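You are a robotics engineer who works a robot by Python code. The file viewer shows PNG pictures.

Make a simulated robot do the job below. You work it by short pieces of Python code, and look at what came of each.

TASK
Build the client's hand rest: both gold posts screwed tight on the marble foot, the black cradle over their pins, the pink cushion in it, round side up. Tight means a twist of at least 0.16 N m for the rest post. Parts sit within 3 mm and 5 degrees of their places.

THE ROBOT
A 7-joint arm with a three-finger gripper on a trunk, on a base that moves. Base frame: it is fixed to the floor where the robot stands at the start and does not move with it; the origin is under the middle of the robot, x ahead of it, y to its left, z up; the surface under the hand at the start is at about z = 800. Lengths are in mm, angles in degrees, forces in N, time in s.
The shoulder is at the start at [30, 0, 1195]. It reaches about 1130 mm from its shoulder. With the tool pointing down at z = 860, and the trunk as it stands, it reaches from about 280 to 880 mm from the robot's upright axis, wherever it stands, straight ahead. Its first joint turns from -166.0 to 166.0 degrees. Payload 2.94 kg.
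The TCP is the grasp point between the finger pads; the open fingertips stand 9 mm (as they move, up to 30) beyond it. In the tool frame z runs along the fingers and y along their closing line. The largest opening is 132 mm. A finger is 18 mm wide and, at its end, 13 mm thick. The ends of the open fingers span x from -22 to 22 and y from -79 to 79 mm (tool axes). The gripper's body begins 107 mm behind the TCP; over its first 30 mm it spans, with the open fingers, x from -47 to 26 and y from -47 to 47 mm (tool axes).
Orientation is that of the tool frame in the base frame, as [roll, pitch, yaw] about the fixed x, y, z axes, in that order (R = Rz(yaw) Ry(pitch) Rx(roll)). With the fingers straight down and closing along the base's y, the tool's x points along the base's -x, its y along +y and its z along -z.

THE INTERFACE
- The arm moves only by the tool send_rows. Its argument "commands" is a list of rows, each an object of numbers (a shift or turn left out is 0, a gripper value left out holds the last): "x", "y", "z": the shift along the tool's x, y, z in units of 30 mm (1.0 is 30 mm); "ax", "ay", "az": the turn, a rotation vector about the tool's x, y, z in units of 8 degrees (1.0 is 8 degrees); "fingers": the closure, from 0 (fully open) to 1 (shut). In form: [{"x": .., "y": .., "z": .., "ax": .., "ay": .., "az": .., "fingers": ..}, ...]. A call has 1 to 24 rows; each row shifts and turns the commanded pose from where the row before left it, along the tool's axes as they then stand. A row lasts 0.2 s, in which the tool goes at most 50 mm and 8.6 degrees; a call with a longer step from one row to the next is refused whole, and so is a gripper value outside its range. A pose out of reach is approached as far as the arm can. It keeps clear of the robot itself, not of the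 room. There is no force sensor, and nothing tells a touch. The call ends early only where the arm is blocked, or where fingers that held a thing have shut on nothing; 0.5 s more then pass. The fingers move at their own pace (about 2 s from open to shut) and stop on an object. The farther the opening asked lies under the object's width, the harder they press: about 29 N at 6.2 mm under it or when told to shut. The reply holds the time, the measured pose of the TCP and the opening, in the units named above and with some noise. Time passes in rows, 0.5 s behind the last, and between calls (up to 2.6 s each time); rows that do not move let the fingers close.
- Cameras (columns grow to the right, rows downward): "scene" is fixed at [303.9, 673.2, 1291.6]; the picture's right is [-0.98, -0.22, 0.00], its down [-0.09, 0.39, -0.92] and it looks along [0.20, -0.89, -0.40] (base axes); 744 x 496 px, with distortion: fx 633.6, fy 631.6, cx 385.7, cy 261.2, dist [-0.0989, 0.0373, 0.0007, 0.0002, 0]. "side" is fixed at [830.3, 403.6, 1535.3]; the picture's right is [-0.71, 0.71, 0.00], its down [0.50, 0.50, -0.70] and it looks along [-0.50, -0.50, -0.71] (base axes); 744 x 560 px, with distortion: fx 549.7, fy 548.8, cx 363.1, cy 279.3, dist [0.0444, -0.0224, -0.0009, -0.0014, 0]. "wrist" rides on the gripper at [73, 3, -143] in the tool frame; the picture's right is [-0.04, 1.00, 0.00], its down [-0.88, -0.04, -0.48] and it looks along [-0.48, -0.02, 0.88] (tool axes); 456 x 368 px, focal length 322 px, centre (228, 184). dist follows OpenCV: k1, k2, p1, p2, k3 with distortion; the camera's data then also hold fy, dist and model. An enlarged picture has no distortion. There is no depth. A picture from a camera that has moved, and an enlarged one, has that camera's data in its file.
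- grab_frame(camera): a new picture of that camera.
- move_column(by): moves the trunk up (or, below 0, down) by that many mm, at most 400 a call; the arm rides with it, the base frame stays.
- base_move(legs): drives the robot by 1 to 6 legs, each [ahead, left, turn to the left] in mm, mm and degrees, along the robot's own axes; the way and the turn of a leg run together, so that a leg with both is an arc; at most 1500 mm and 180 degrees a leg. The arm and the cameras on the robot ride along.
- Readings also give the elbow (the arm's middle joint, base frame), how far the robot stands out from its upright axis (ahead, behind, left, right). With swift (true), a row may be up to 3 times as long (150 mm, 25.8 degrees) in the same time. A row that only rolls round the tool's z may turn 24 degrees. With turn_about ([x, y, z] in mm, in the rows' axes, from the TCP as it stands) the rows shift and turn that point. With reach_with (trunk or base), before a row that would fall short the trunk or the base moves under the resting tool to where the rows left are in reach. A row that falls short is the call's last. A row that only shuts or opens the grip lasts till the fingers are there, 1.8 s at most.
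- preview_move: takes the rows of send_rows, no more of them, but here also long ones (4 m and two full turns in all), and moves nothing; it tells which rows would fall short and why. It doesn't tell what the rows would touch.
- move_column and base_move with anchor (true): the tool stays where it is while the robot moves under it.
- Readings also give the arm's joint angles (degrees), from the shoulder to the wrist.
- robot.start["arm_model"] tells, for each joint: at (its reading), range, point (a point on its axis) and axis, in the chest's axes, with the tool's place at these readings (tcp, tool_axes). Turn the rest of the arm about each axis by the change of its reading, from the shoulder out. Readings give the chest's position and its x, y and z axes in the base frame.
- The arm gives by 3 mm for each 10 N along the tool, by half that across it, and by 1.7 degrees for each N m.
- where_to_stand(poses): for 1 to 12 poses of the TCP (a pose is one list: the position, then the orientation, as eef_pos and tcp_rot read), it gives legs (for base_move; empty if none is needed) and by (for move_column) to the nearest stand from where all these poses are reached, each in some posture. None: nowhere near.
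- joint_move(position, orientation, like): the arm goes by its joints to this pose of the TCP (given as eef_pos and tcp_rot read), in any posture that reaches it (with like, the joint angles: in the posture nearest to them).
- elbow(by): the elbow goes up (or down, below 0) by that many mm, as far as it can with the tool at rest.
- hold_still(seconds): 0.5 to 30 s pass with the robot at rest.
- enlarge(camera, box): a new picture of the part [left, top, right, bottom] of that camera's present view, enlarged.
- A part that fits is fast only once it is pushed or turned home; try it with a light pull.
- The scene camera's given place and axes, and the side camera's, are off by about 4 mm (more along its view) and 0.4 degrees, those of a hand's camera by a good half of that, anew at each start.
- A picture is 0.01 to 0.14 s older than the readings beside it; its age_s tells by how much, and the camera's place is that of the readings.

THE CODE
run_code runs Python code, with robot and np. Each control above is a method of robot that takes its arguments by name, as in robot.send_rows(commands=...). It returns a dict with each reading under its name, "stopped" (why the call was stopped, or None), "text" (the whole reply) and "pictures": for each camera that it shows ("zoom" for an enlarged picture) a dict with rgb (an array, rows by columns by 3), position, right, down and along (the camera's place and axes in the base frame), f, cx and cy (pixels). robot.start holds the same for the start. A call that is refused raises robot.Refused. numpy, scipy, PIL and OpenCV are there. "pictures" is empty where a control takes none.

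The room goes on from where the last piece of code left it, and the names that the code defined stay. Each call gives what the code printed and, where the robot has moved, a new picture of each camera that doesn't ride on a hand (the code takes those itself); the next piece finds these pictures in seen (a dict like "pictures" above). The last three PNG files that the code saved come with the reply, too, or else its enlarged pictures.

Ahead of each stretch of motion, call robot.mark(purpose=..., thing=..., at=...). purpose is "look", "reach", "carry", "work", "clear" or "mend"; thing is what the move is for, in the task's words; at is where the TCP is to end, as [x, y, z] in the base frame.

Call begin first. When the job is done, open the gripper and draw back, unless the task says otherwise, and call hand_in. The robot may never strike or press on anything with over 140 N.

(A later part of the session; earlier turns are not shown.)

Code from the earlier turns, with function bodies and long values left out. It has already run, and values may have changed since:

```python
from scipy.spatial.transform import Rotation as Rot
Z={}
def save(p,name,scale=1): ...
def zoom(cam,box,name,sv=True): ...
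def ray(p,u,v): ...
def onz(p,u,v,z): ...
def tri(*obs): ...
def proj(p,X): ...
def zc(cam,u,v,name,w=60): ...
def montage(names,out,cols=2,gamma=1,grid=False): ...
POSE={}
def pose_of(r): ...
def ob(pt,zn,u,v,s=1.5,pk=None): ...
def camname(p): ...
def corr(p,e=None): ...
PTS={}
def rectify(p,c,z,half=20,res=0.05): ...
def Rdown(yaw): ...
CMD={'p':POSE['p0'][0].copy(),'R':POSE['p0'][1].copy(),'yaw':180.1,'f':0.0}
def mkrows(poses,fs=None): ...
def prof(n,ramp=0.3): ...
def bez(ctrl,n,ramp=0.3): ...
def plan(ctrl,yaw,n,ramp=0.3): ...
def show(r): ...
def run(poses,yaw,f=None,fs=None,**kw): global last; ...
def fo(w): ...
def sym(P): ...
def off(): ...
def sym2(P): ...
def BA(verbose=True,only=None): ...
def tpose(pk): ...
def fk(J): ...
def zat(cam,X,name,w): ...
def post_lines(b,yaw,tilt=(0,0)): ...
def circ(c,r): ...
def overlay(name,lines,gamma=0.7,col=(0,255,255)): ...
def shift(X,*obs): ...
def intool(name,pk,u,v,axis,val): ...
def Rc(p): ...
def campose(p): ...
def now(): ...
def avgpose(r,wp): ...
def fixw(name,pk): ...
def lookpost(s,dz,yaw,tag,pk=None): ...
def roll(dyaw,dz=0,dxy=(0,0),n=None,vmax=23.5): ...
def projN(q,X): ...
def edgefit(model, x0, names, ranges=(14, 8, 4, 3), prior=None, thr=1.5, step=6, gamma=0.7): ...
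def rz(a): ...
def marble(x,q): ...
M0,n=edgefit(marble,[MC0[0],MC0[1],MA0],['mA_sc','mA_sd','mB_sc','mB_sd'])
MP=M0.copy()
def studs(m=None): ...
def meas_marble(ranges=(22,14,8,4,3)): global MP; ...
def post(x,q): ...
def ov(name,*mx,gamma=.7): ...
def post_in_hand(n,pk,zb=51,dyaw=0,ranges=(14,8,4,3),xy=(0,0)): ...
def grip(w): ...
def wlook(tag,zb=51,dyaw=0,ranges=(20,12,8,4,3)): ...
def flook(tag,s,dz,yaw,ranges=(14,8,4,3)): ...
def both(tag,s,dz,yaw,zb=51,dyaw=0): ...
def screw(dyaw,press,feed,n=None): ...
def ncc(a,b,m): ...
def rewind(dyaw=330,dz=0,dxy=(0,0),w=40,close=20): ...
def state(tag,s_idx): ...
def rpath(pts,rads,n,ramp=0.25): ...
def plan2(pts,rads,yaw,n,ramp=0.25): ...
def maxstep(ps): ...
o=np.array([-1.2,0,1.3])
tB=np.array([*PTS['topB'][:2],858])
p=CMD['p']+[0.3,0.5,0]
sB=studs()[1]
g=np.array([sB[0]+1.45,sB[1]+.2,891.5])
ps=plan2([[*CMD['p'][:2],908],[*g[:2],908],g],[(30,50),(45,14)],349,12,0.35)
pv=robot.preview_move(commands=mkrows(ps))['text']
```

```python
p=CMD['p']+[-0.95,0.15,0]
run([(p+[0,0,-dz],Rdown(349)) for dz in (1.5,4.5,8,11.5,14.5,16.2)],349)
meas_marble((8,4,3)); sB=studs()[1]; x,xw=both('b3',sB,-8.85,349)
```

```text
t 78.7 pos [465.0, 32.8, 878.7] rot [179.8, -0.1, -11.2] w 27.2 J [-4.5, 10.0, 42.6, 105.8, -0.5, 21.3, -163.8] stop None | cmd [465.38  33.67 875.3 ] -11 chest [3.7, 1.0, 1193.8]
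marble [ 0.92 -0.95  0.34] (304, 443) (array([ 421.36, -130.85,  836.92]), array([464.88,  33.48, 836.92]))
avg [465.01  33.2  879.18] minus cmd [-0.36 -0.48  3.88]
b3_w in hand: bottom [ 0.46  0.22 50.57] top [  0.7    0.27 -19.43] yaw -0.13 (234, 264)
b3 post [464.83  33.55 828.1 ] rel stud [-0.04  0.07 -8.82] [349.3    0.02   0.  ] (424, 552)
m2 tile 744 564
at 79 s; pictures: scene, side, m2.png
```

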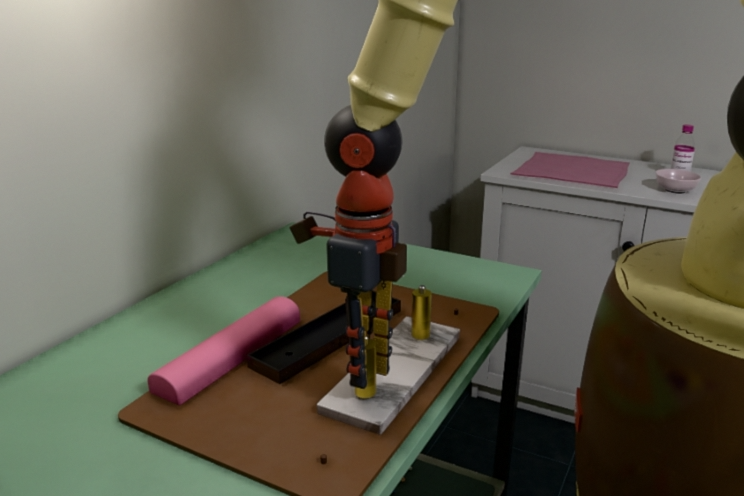

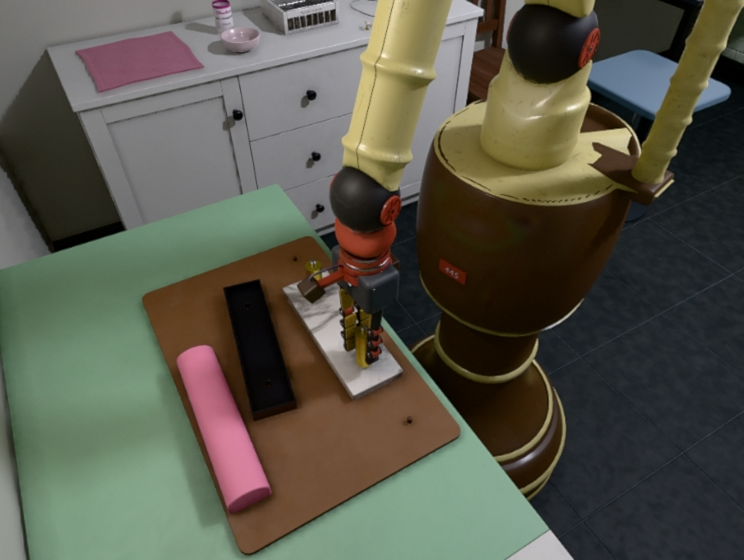

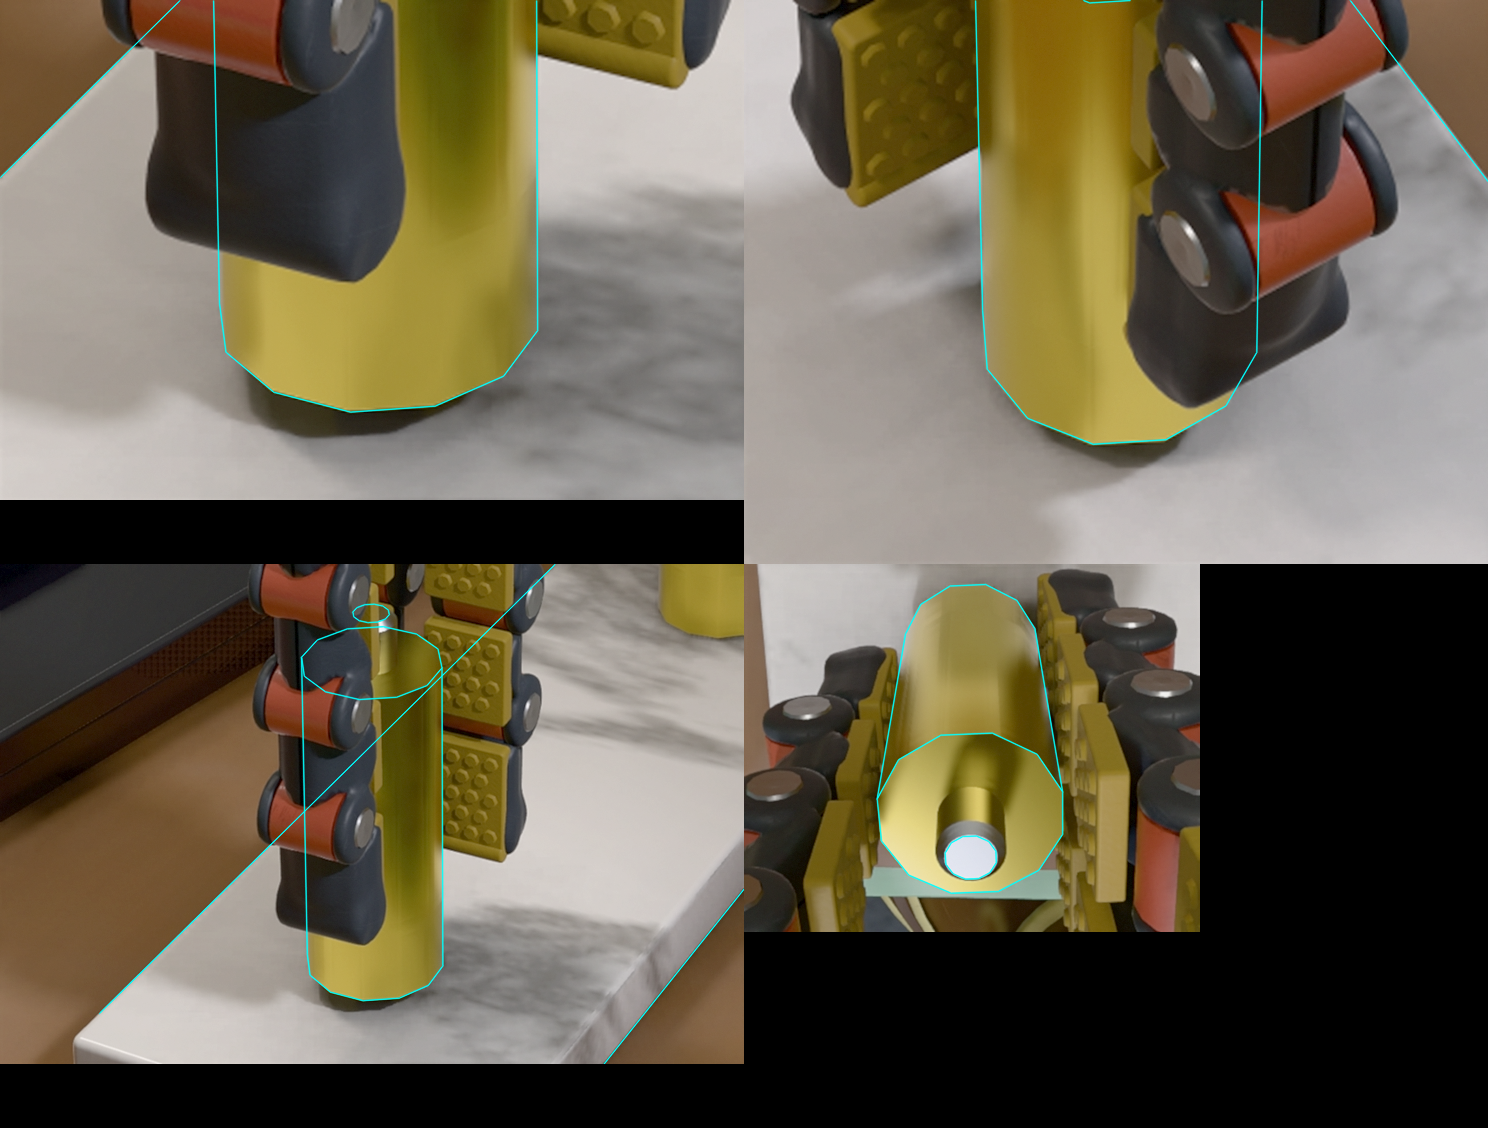

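```python
robot.mark(purpose='work',thing='gold post (left)',at=[sB[0],sB[1],873.5])
e=np.array([0.55,0,0]); c=CMD['R']@e
ps,y=roll(-330,-1.3); ps=[(p+c-R@e,R) for p,R in ps]; run(ps,y)
meas_marble((14,8,4,3)); x,xw=both('b4',studs()[1],-10.0,CMD['yaw'])
TOT=330; zexp=-8.87-330/360*1.25
def inh(tag,xw): t,R=POSE[tag]; return xw[3]-np.degrees(np.arctan2(R[1,0],R[0,0]))
dy=inh('b4',xw)
for i in range(3):
    if abs(x[2]-sB[2]-zexp)>.3 or abs(MP[2]-M0[2])>1.5: print('unexpected'); break
    a=330+min(0,dy)
    rewind(a,2.2 if i==0 else 0.4,(CMD['R']@e)[:2] if i==0 else (0,0)); screw(-a,0,1.55); TOT+=330; zexp-=a/360*1.25
    meas_marble((14,8,4,3)); x,xw=both(f'b{5+i}',studs()[1],zexp,CMD['yaw']-1); dy=inh(f'b{5+i}',xw); print(TOT,zexp)
```

```text
t 82.4 pos [465.5, 33.3, 876.4] rot [-180.0, 0.1, 19.2] w 27.2 J [-4.3, 9.6, 43.9, 104.7, 0.0, 21.8, 165.1] stop None | cmd [465.4   33.39 874.  ] 19 chest [2.3, 1.8, 1193.8]
marble [ 1.   -0.88  0.33] (283, 428) (array([ 421.43, -130.78,  836.92]), array([464.97,  33.55, 836.92]))
avg [464.54  33.57 877.81] minus cmd [-0.85  0.18  3.81]
b4_w in hand: bottom [ 0.31  0.27 50.65] top [  0.31   0.16 -19.35] yaw -0.63 (237, 258)
b4 post [464.85  33.37 826.77] rel stud [ -0.12  -0.18 -10.15] [17.01  0.04  0.06] (467, 641)
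m2 tile 744 564
t 88.4 pos [464.6, 34.2, 874.3] rot [179.7, 0.0, -11.5] w 27.2 J [-4.4, 9.9, 43.4, 105.3, -0.6, 21.1, -163.5] stop None | cmd [465.92  33.57 876.2 ] -11.63 chest [6.5, 2.7, 1194.7]
t 92.0 pos [465.0, 34.3, 873.5] rot [-179.9, -0.1, 18.7] w 27.2 J [-4.2, 9.8, 44.0, 104.9, 0.4, 21.2, 165.1] stop None | cmd [465.92  33.57 874.65] 19.0 chest [4.8, 2.2, 1193.2]
marble [ 0.71 -0.85  0.46] (281, 426) (array([ 421.32, -130.8 ,  836.92]), array([464.49,  33.62, 836.92]))
avg [465.02  34.31 873.98] minus cmd [-0.9   0.74 -0.67]
b5_w in hand: bottom [-0.26  0.37 47.94] top [ -0.27   0.15 -22.06] yaw -0.4 (250, 275)
b5 post [464.45  33.6  825.78] rel stud [ -0.04  -0.02 -11.14] [18.9  -0.02 -0.01] (499, 623)
m2 tile 744 564
660 -11.15947846266998
t 98.0 pos [464.9, 33.6, 874.3] rot [179.8, -0.2, -11.6] w 27.2 J [-4.3, 9.8, 43.5, 105.3, -0.4, 21.0, -163.7] stop None | cmd [465.92  33.57 875.05] -11.4 chest [4.9, 2.1, 1193.2]
t 101.6 pos [465.3, 33.5, 874.1] rot [-179.8, 0.0, 18.6] w 27.2 J [-4.2, 9.4, 44.7, 104.3, 0.3, 21.4, 165.3] stop None | cmd [465.92  33.57 873.5 ] 19.0 chest [4.3, 1.8, 1193.3]
marble [ 0.73 -1.    0.44] (279, 420) (array([ 421.32, -130.95,  836.92]), array([464.53,  33.47, 836.92]))
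avg [465.06  33.77 874.3 ] minus cmd [-0.86  0.2   0.8 ]
b6_w in hand: bottom [-0.02  0.31 49.1 ] top [ -0.08   0.06 -20.9 ] yaw 0.36 (237, 263)
b6 post [464.5   33.45 824.63] rel stud [ -0.04  -0.01 -12.29] [20.09 -0.07 -0.06] (510, 627)
m2 tile 744 564
990 -12.303939148935543
t 107.5 pos [464.7, 32.3, 873.0] rot [180.0, -0.4, -11.0] w 26.9 J [-4.2, 9.8, 44.0, 105.2, 0.0, 20.5, -164.9] stop None | cmd [465.92  33.57 873.9 ] -11.0 chest [6.1, 1.6, 1194.4]
t 111.1 pos [466.0, 33.5, 871.2] rot [180.0, 0.2, 18.8] w 26.9 J [-4.3, 9.8, 44.6, 104.4, 0.1, 21.2, 165.4] stop None | cmd [465.92  33.57 872.35] 19.0 chest [4.4, 1.4, 1194.3]
marble [ 0.73 -1.06  0.44] (273, 418) (array([ 421.32, -131.  ,  836.92]), array([464.54,  33.41, 836.92]))
avg [465.11  33.45 871.67] minus cmd [-0.81 -0.12 -0.68]
b7_w in hand: bottom [-0.04  0.34 47.72] top [ -0.23   0.13 -22.28] yaw -0.14 (249, 272)
b7 post [464.48  33.37 823.51] rel stud [ -0.06  -0.04 -13.41] [19.67 -0.14 -0.05] (530, 638)
m2 tile 744 564
1320 -13.449772482268877
at 111 s; pictures: scene, side, m2.png
```

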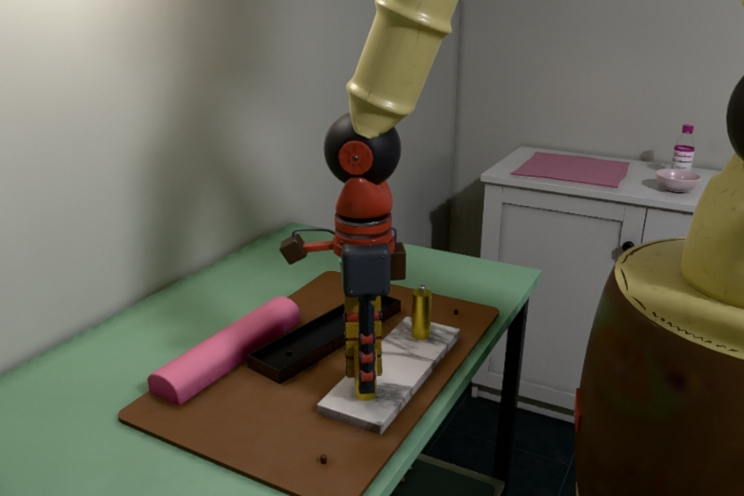

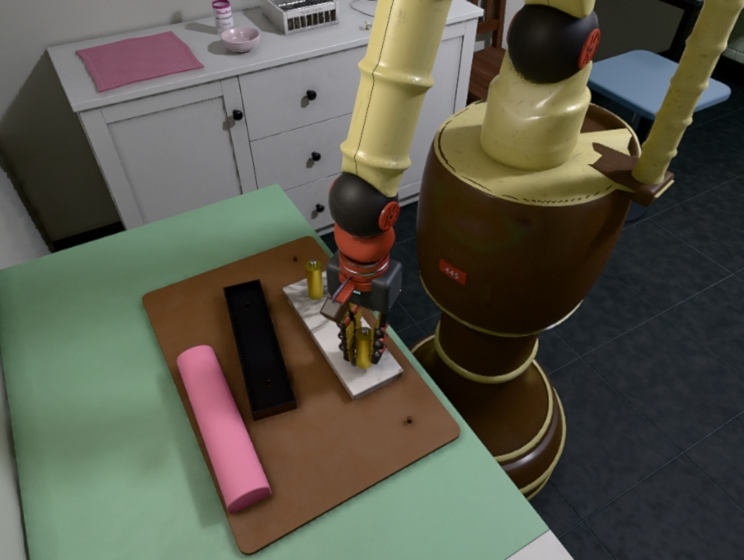

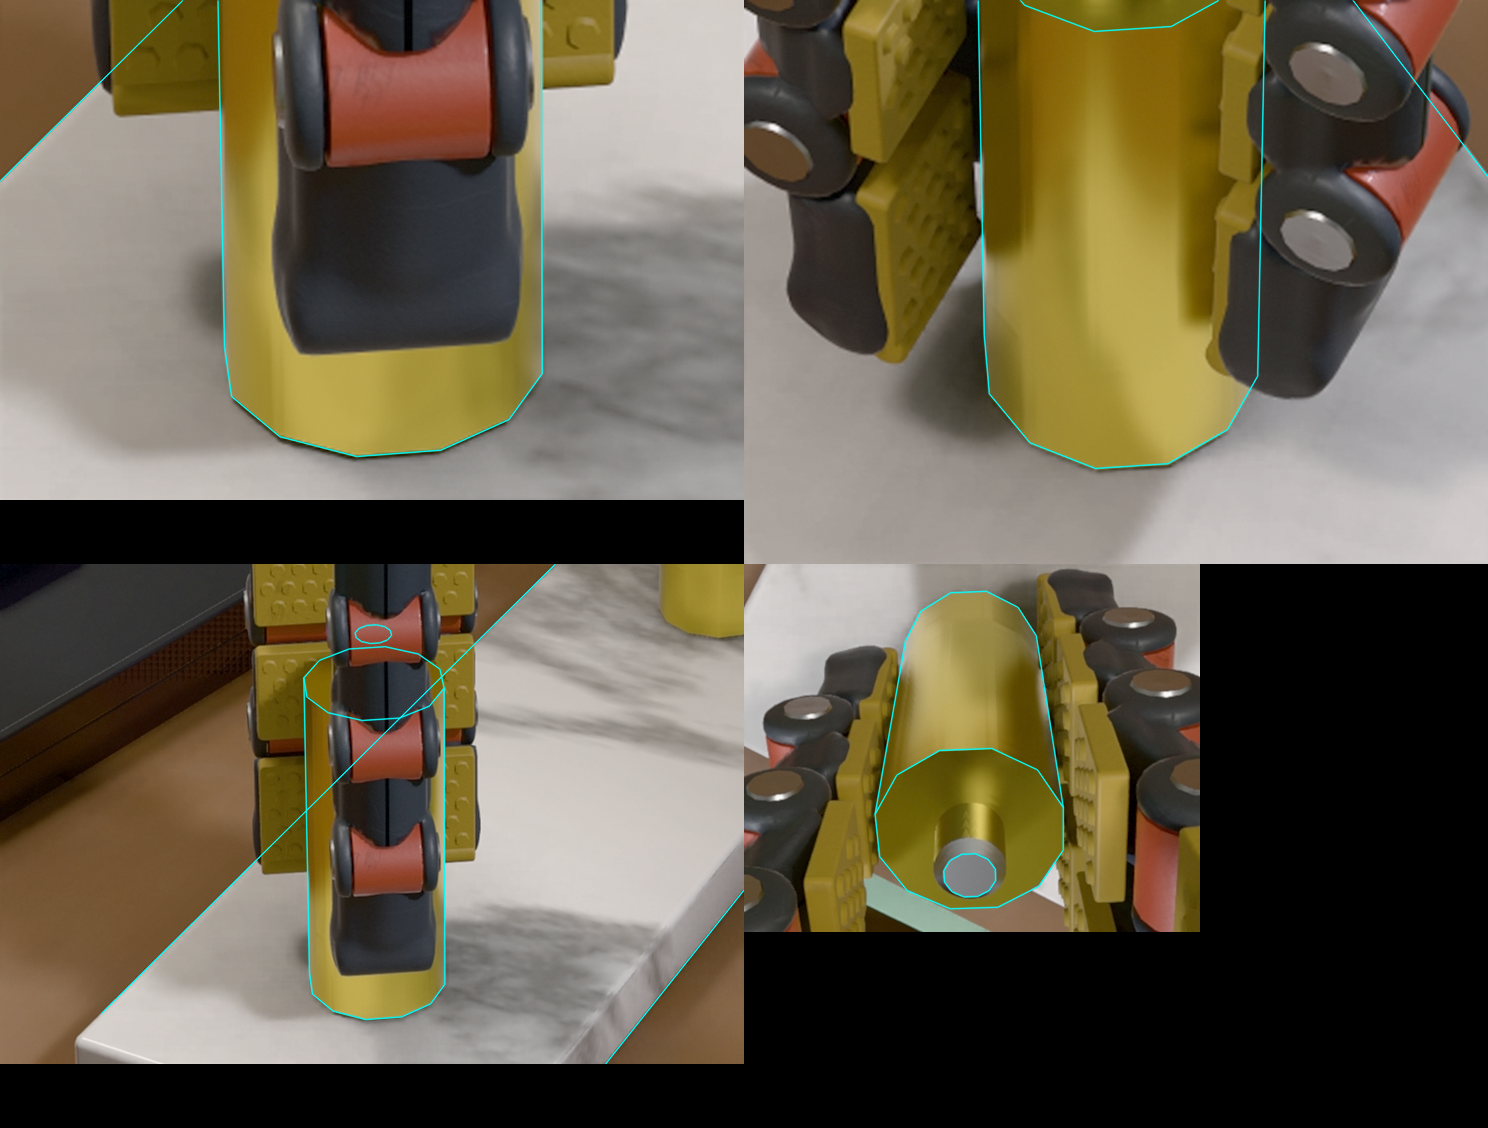

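```python
rewind(150,0.4,(-.2,0)); state.dy=0; s0=state('b8',1)
screw(-115,2.6,0.4); s1=state('b9',1)
for i in range(5):
    if abs(s1[2]-s0[2])>.5 or abs(s1[1]-s0[1])>5: break
    screw(-6,0,0.0,n=2); s1=state(f'b10_{i}',1)
x,_=both('b11',studs()[1],-13.9,CMD['yaw']+state.dy,48,state.dy)
```

```text
t 115.5 pos [464.5, 32.8, 873.1] rot [-179.8, 0.0, 168.8] w 27.3 J [-4.4, 9.7, 44.5, 104.4, -0.5, 21.2, 15.9] stop None | cmd [465.72  33.57 872.75] 169.0 chest [4.5, 0.8, 1193.7]
marble [ 0.72 -0.99  0.43] (284, 424) (array([ 421.3 , -130.93,  836.92]), array([464.54,  33.48, 836.92]))
avg [464.83  32.96 872.78] minus cmd [-0.89 -0.6   0.03]
b8_w in hand: bottom [ 0.91  0.35 48.08] top [  1.24   0.05 -21.92] yaw 0.54 (231, 266)
>>> b8 cmdyaw 169.0 lag -0.11 inhand 0.54 foot 0.43 w 27.3
t 117.3 pos [464.3, 33.0, 872.0] rot [179.9, 0.5, 54.7] w 27.3 J [-4.6, 9.7, 44.9, 103.9, -1.2, 21.5, 131.0] stop None | cmd [465.72  33.57 869.75] 54.0 chest [4.6, 0.5, 1193.8]
marble [ 0.76 -0.95  0.44] (293, 434) (array([ 421.35, -130.9 ,  836.92]), array([464.57,  33.52, 836.92]))
avg [463.95  33.85 872.34] minus cmd [-1.77  0.28  2.59]
b9_w in hand: bottom [ 0.69  0.23 48.93] top [  0.09   0.34 -21.06] yaw 1.22 (260, 272)
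>>> b9 cmdyaw 54.0 lag 0.7 inhand 1.22 foot 0.44 w 27.3
t 118.1 pos [464.6, 33.4, 871.8] rot [179.8, 0.5, 48.3] w 27.3 J [-4.7, 9.7, 44.9, 104.0, -1.4, 21.5, 137.6] stop None | cmd [465.72  33.57 869.75] 48.0 chest [5.0, 0.5, 1193.8]
marble [ 0.78 -0.94  0.43] (289, 429) (array([ 421.36, -130.88,  836.92]), array([464.6 ,  33.53, 836.92]))
avg [464.73  33.29 871.99] minus cmd [-0.98 -0.28  2.24]
b10_0_w in hand: bottom [ 0.27  0.19 48.69] top [ -0.35   0.4  -21.31] yaw 3.9 (262, 277)
>>> b10_0 cmdyaw 48.0 lag 0.31 inhand 3.9 foot 0.43 w 27.3
t 118.8 pos [464.7, 33.5, 871.7] rot [179.7, 0.2, 42.7] w 27.3 J [-4.5, 9.6, 45.0, 104.1, -0.8, 21.1, 142.5] stop None | cmd [465.72  33.57 869.75] 42.0 chest [3.6, 1.4, 1194.0]
marble [ 0.8  -0.93  0.43] (288, 438) (array([ 421.37, -130.87,  836.92]), array([464.63,  33.53, 836.92]))
avg [464.53  33.37 871.77] minus cmd [-1.19 -0.2   2.02]
b10_1_w in hand: bottom [-0.05  0.16 48.61] top [ -0.26   0.38 -21.38] yaw 5.43 (247, 268)
>>> b10_1 cmdyaw 42.0 lag 0.73 inhand 5.43 foot 0.43 w 27.3
t 119.7 pos [464.9, 34.1, 870.8] rot [179.7, 0.0, 36.2] w 26.9 J [-4.4, 9.6, 45.0, 104.1, -0.3, 21.0, 148.3] stop None | cmd [465.72  33.57 869.75] 36.0 chest [3.3, 1.5, 1194.0]
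marble [ 0.83 -0.93  0.42] (279, 429) (array([ 421.39, -130.86,  836.92]), array([464.66,  33.54, 836.92]))
avg [464.46  33.57 871.52] minus cmd [-1.26 -0.    1.77]
b10_2_w in hand: bottom [-0.02  0.23 48.08] top [ -0.01   0.33 -21.92] yaw 11.92 (240, 269)
>>> b10_2 cmdyaw 36.0 lag 0.31 inhand 11.92 foot 0.42 w 26.9
avg [464.46  33.57 871.52] minus cmd [-1.26 -0.    1.77]
b11_w in hand: bottom [-0.02  0.23 48.07] top [  0.     0.32 -21.93] yaw 12.01 (236, 269)
b11 post [464.63  33.57 823.14] rel stud [ -0.03   0.03 -13.77] [48.47 -0.06  0.03] (531, 625)
m2 tile 744 564
at 120 s; pictures: scene, side, m2.png
```

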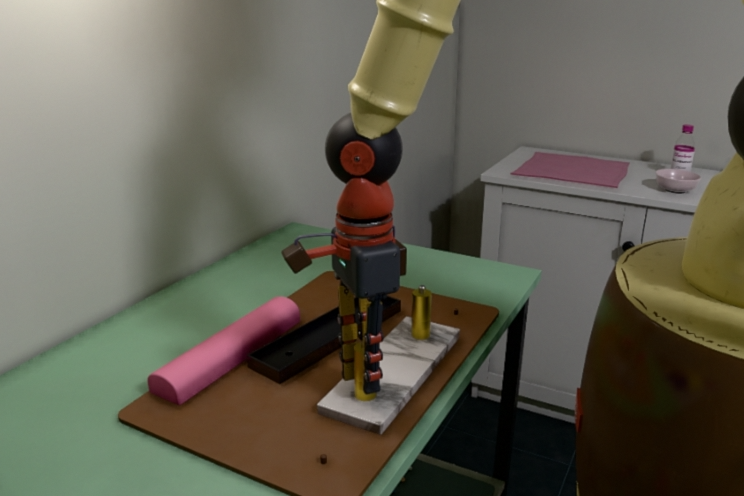

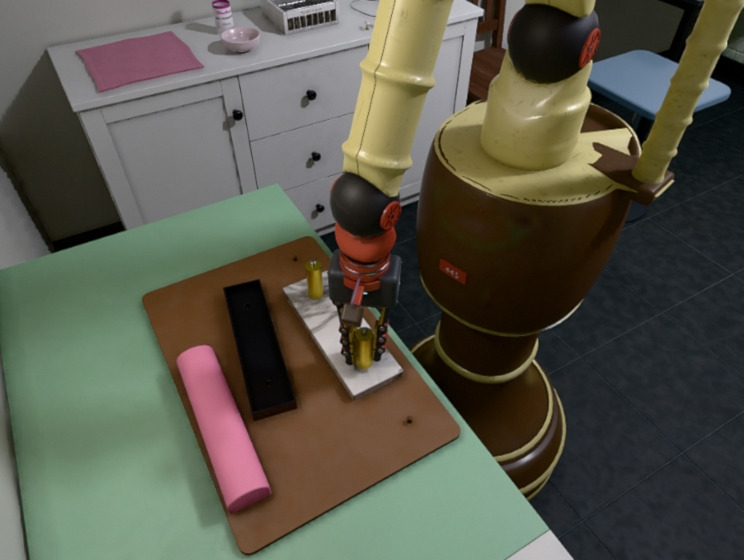

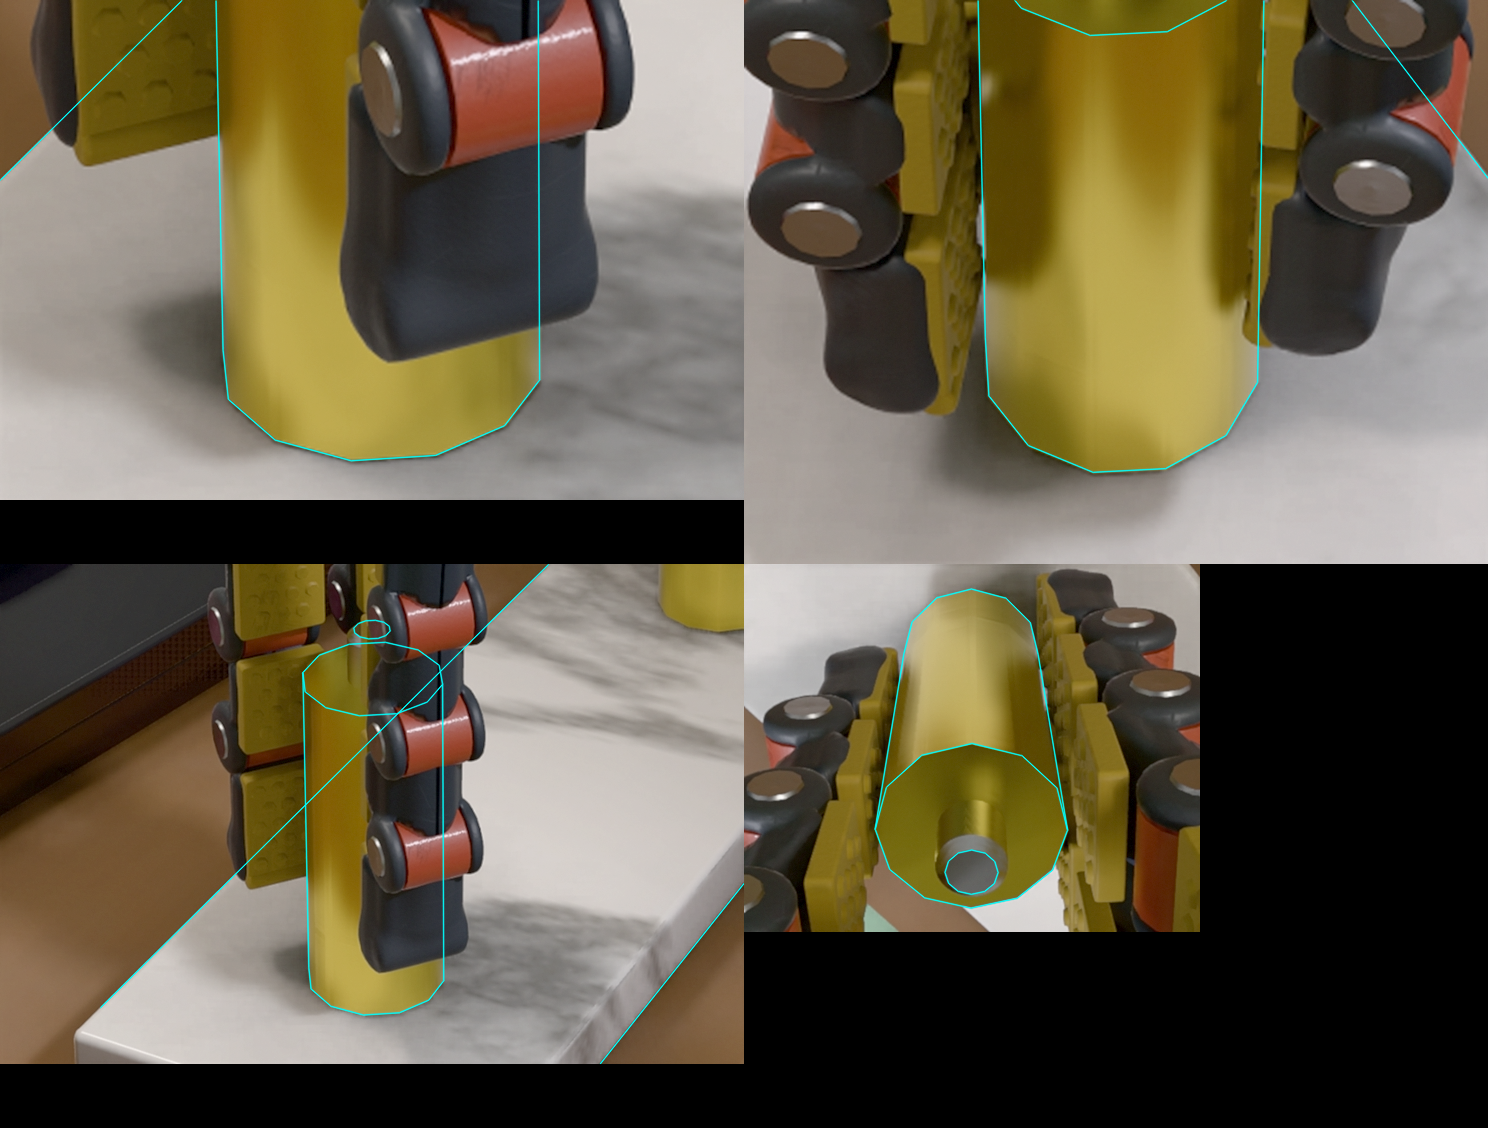

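```python
def cradle(x,q):
    hl,hw,h=CD if len(x)==6 else x[6:9]
    R=Rot.from_rotvec(np.radians([x[4],x[5],0])).as_matrix()@rz(x[3]); c=np.array(x[:3]); T=lambda P:np.array(P,float)@R.T+c
    C=np.array([[hl,hw],[-hl,hw],[-hl,-hw],[hl,-hw]]); Nn=np.array([[0,1,0],[-1,0,0],[0,-1,0],[1,0,0]])@R.T
    fr=[Nn[i]@(q['position']-T([*C[i],h]))>0 for i in range(4)]
    segs=[];vis=[]
    for i in range(4):
        a,b=C[i],C[(i+1)%4]
        segs+=[T([[*a,h],[*b,h]]),T([[*a,0],[*b,0]]),T([[*a,0],[*a,h]])]; vis+=[not fr[i],fr[i],fr[i]!=fr[i-1]]
    for s in(-85,85):
        P=T(circ([s,0,CH[1]],CH[0])[::2])
        for j in range(len(P)-1): segs.append(P[j:j+2]); vis.append(True)
    return np.array(segs),np.array(vis)
CD=[135,32.8,21]; CH=[5.85,12]
c=(PTS['holeA']+PTS['holeB'])/2
x,n=edgefit(cradle,[c[0],c[1],c[2]-12,64.1,0,0,135,32.8,21],['crA_sc','crA_sd','crB_sc','crB_sd','cr_side','cr_scene'],ranges=(8,4,3),gamma=.5,prior=[1,1,1,1,.01,.01,1,1,1]); print(c,x,n)
CD[:]=x[6:9]; CP=x[:6].copy()
montage([ov(k,(cradle,CP),gamma=.5) for k in ['crA_sc','crA_sd','crB_sc','crB_sd']],'m1')
zc('scene',280,315,'cuA_sc',75); zc('side',200,362,'cuA_sd',70); zc('scene',175,385,'cuB_sc',80); zc('side',246,490,'cuB_sd',80); zoom('side',[150,335,300,525],'cu_side',sv=False)
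montage(['cuA_sc','cuA_sd','cuB_sc','cuB_sd'],'m2')
```

```text
[ 558.36 -120.8   819.11] [ 558.4  -120.78  807.31   64.12    0.05    0.    134.74   32.75   20.42] (1249, 1339)
m1 tile 744 564
m2 tile 744 564
at 120 s; pictures: m1.png, m2.png
```

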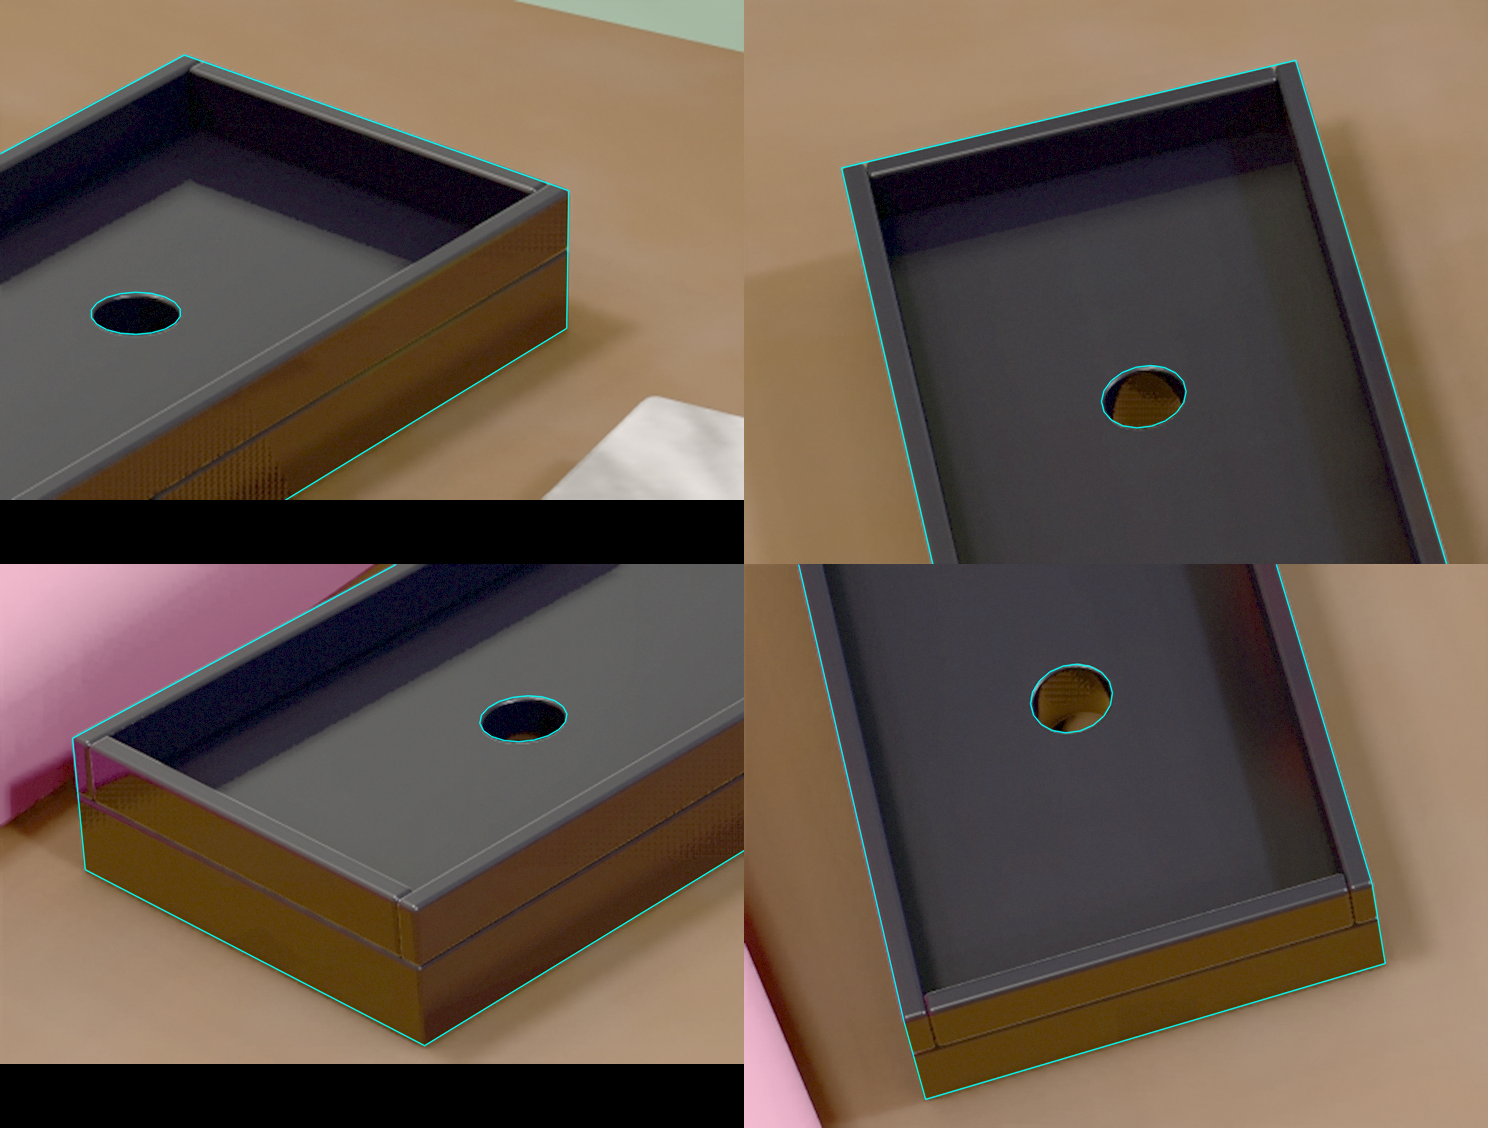

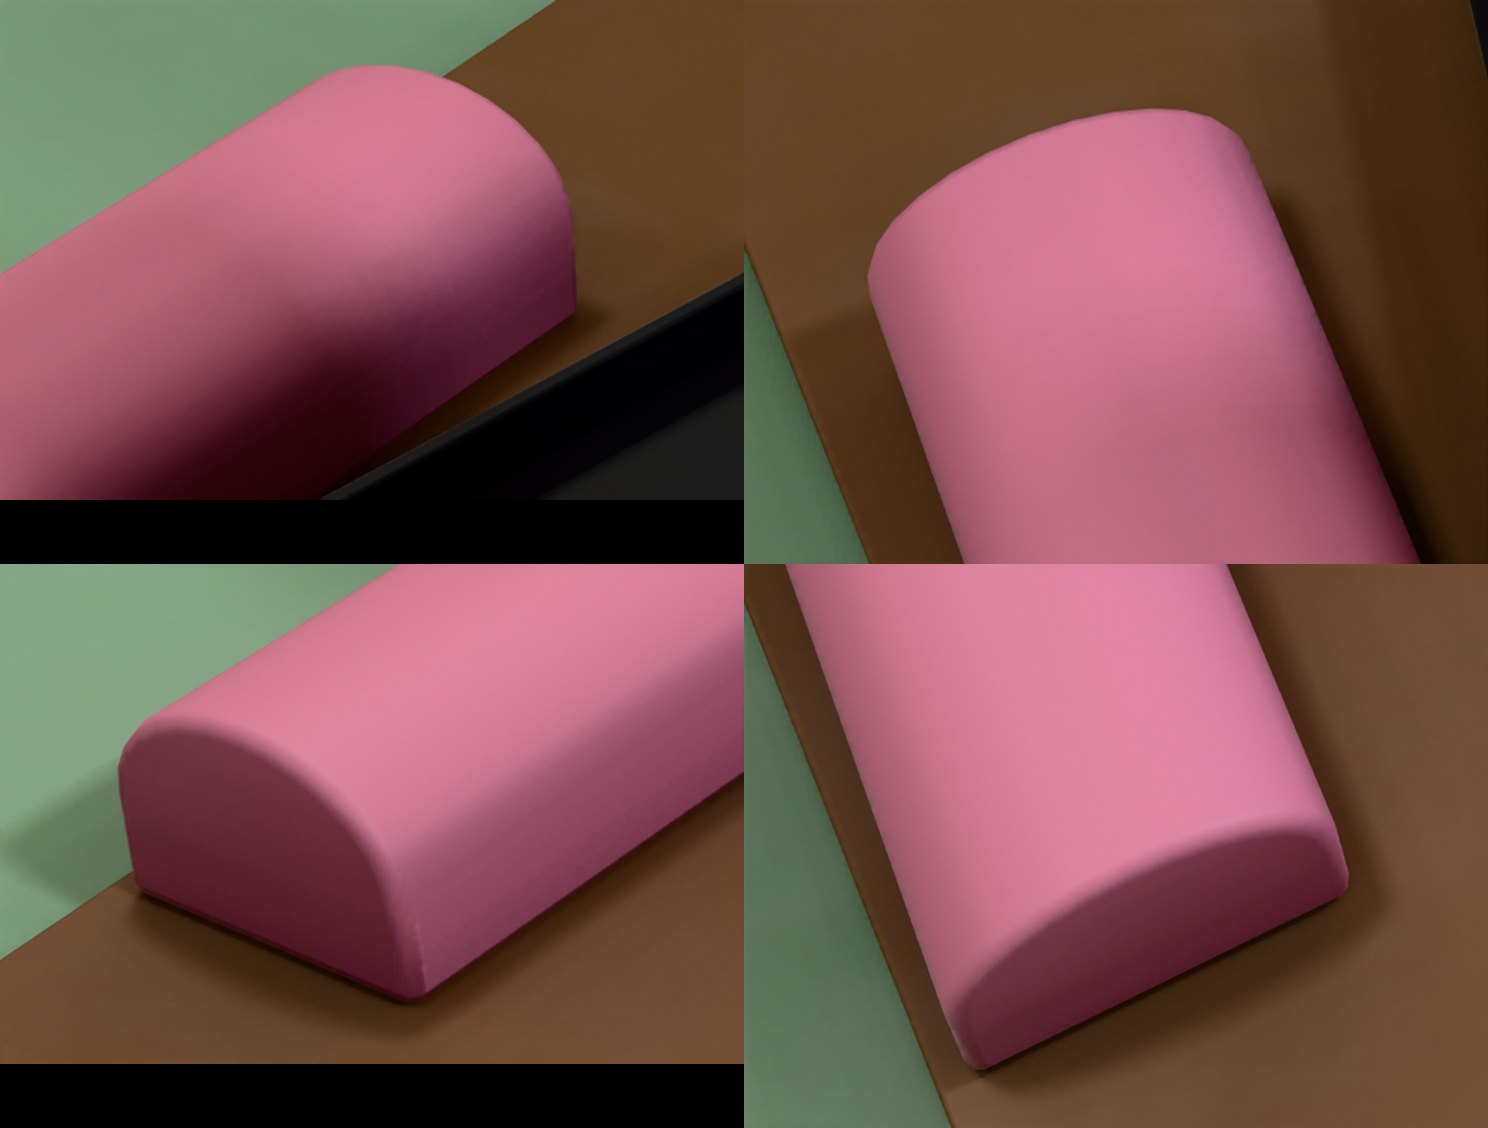

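```python
def cushion(x,q):
    hl,hw,h1,h2=UD if len(x)==6 else x[6:10]
    R=Rot.from_rotvec(np.radians([x[4],x[5],0])).as_matrix()@rz(x[3]); c=np.array(x[:3])
    t=np.linspace(0,np.pi,15); pr=np.r_[[[hw,0]],np.stack([hw*np.cos(t),h1+h2*np.sin(t)],1),[[-hw,0]]]
    p2=np.roll(pr,-1,0); d=p2-pr; nn=np.stack([d[:,1],-d[:,0]],1); cam=R.T@(q['position']-c)
    fr=((cam[1:]-pr)*nn).sum(1)>0
    E=lambda s,P:np.c_[np.full(len(P),s*hl),P]@R.T+c
    segs=np.concatenate([np.stack([E(1,pr),E(1,p2)],1),np.stack([E(-1,pr),E(-1,p2)],1),np.stack([E(1,pr),E(-1,pr)],1)])
    vis=np.r_[fr!=(cam[0]>hl),fr!=(cam[0]<-hl),fr!=np.roll(fr,1)]
    return segs,vis
a=onz(corr(Z['cuA_sc']),577,315,807.3);b=onz(corr(Z['cuB_sc']),414,1003-564,807.3);c=onz(corr(Z['cuB_sd']),978-744,1073-564,807.3); print(a,b,c,np.linalg.norm(a-b),np.linalg.norm(b-c))
x0=[*((a+c)/2),np.degrees(np.arctan2(*(b-a)[1::-1])),0,0,np.linalg.norm(a-b)/2,np.linalg.norm(b-c)/2,20,18]
NU=['cuA_sc','cuA_sd','cuB_sc','cuB_sd']
x,n=edgefit(cushion,x0,NU+['cu_side','cu_scene'],ranges=(25,14,8,4,3),prior=[3,3,.05,2,.001,.001,5,5,5,5]); print(x,n)
UD=list(x[6:]); UP=x[:6].copy()
montage([ov(k,(cushion,UP)) for k in NU],'m2')
for sx in(-1,1):
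  for sy in (-1,1): print('cushion corner in cradle frame',rz(CP[3]).T@(UP[:3]+rz(UP[3])@[sx*UD[0],sy*UD[1],0]-CP[:3]),'marble',rz(CP[3]).T@(np.r_[MP[:2],807]+rz(MP[2])@[sx*130,sy*45,0]-CP[:3]))
for s in studs(): print(rz(CP[3]).T@(s-CP[:3]))
```

```text
[ 619.48 -157.6   807.3 ] [696.69  88.69 807.3 ] [748.78  73.67 807.3 ] 258.1066252353806 54.21237722988053
[684.38 -41.02 809.15  72.79   0.04  -0.   129.4   28.73  15.74  20.6 ] (1058, 1122)
m2 tile 744 564
cushion corner in cradle frame [   3.15 -126.44    1.85] marble [-104.68   65.97   -0.31]
cushion corner in cradle frame [ -5.51 -69.64   1.85] marble [-122.    154.29   -0.31]
cushion corner in cradle frame [259.   -87.44   1.85] marble [150.46 116.01  -0.31]
cushion corner in cradle frame [250.35 -30.64   1.85] marble [133.13 204.33  -0.31]
[-68.86 118.87  29.61]
[ 97.94 151.69  29.61]
at 120 s; pictures: m2.png
```

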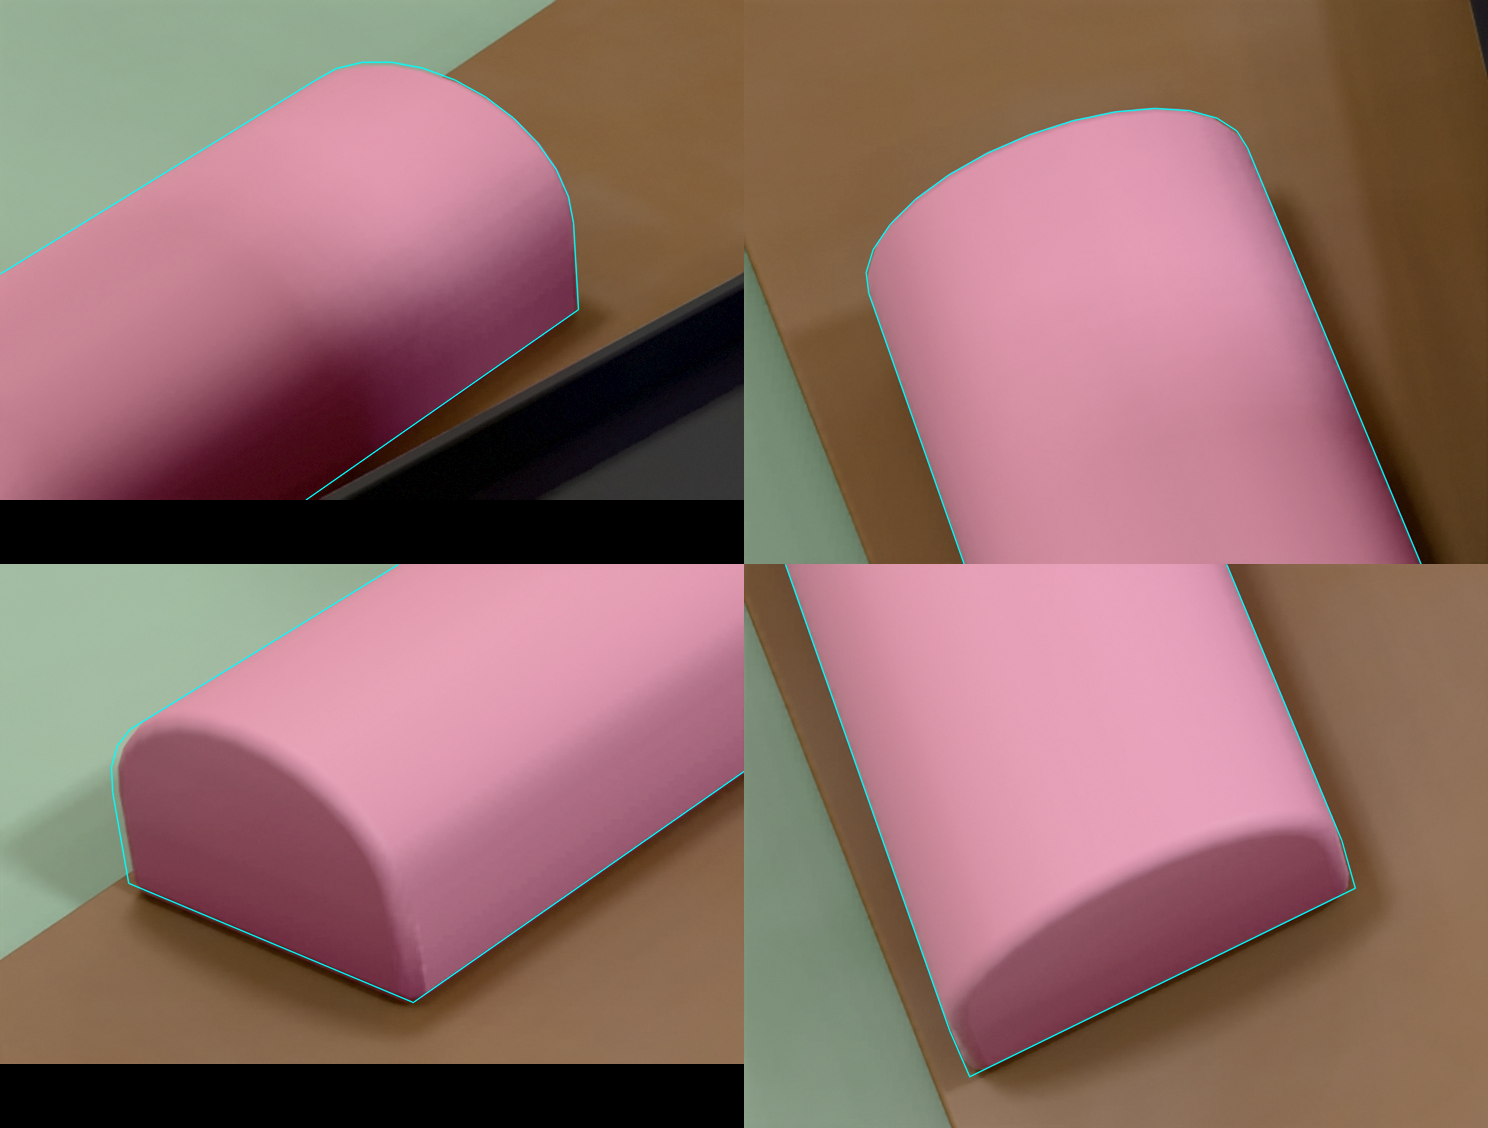

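```python
Z['wpre']=robot.grab_frame(camera='wrist')['pictures']['wrist']
o=np.array([-1.3,-0.1,1.3]); tC=np.array([CP[0],CP[1],840.0]); g=tC-o
ps=plan2([[*CMD['p'][:2],965],[*g[:2],950],g],[(45,60),(80,65)],64.1,17,0.28); print(maxstep(ps)); print(np.array([p for p,_ in ps]).round(0).tolist())
pv=robot.preview_move(commands=mkrows(ps))['text']; print(pv)
if 'every row' in pv:
    robot.mark(purpose='clear',thing='gold post (left)',at=[464.6,33.5,945])
    grip(48); xw=wlook('b12',48,12)
    robot.mark(purpose='reach',thing='black cradle',at=tC.tolist())
    run(ps,64.1,f=fo(82))
    w=robot.grab_frame(camera='wrist')['pictures']['wrist']; Z['c1_w']=w
    zc('wrist',228,280,'c1_w2',200); zc('wrist',228,110,'c1_w3',240)
    POSE['c1']=avgpose(last,w); [fixw(k,'c1') for k in('c1_w','c1_w2','c1_w3')]; t,R=POSE['c1']; print(t,t-CMD['p'])
    x,n=edgefit(cradle,CP,['c1_w','c1_w2','c1_w3'],ranges=(8,4,3),gamma=.5,prior=[3,3,1,1,.1,.1]); print(x-CP,n,R.T@(x[:3]-t))
    zat('scene',CP[:3]+[0,0,20],'c1_sc',110); zat('side',CP[:3]+[0,0,20],'c1_sd',100)
    montage([ov(k,(cradle,x),gamma=.5) for k in('c1_w','c1_w2','c1_w3')],'m1'); montage([ov(k,(cradle,CP),gamma=.5) for k in('c1_sc','c1_sd')],'m2')
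```

```text
(np.float64(25.197704843731305), np.float64(2.07076))
[[466.0, 34.0, 874.0], [466.0, 34.0, 886.0], [466.0, 34.0, 904.0], [466.0, 33.0, 927.0], [472.0, 24.0, 950.0], [483.0, 5.0, 959.0], [496.0, -17.0, 960.0], [510.0, -38.0, 958.0], [523.0, -60.0, 956.0], [535.0, -81.0, 950.0], [547.0, -100.0, 939.0], [556.0, -114.0, 920.0], [559.0, -120.0, 896.0], [560.0, -121.0, 873.0], [560.0, -121.0, 855.0], [560.0, -121.0, 843.0], [560.0, -121.0, 839.0]]
every row is in reach
t 120.7 pos [464.3, 33.2, 867.9] rot [179.8, 0.1, 35.9] w 47.9 J [-4.4, 9.7, 45.2, 104.2, -0.5, 20.7, 149.1] stop None | cmd [465.72  33.57 869.75] 36.0 chest [4.9, 1.7, 1194.5]
avg [464.01  33.64 868.34] minus cmd [-1.71  0.07 -1.41]
b12_w in hand: bottom [ 0.29  0.58 45.81] top [  0.1    0.63 -24.19] yaw 13.06 (230, 260)
t 124.6 pos [558.6, -122.4, 841.1] rot [-179.5, -0.2, 64.2] w 84.4 J [13.4, 24.2, 40.0, 88.2, 0.7, 27.8, 101.9] stop None | cmd [ 559.7  -120.68  838.7 ] 64.1 chest [4.9, 0.3, 1194.7]
[ 558.31 -122.88  841.48] [-1.39 -2.19  2.78]
[ 1.74  2.11  0.63  0.71  0.02 -0.01] (59, 98) [ 4.46  0.11 33.56]
m1 tile 456 368
m2 tile 744 564
at 125 s; pictures: scene, side, m1.png, m2.png
```

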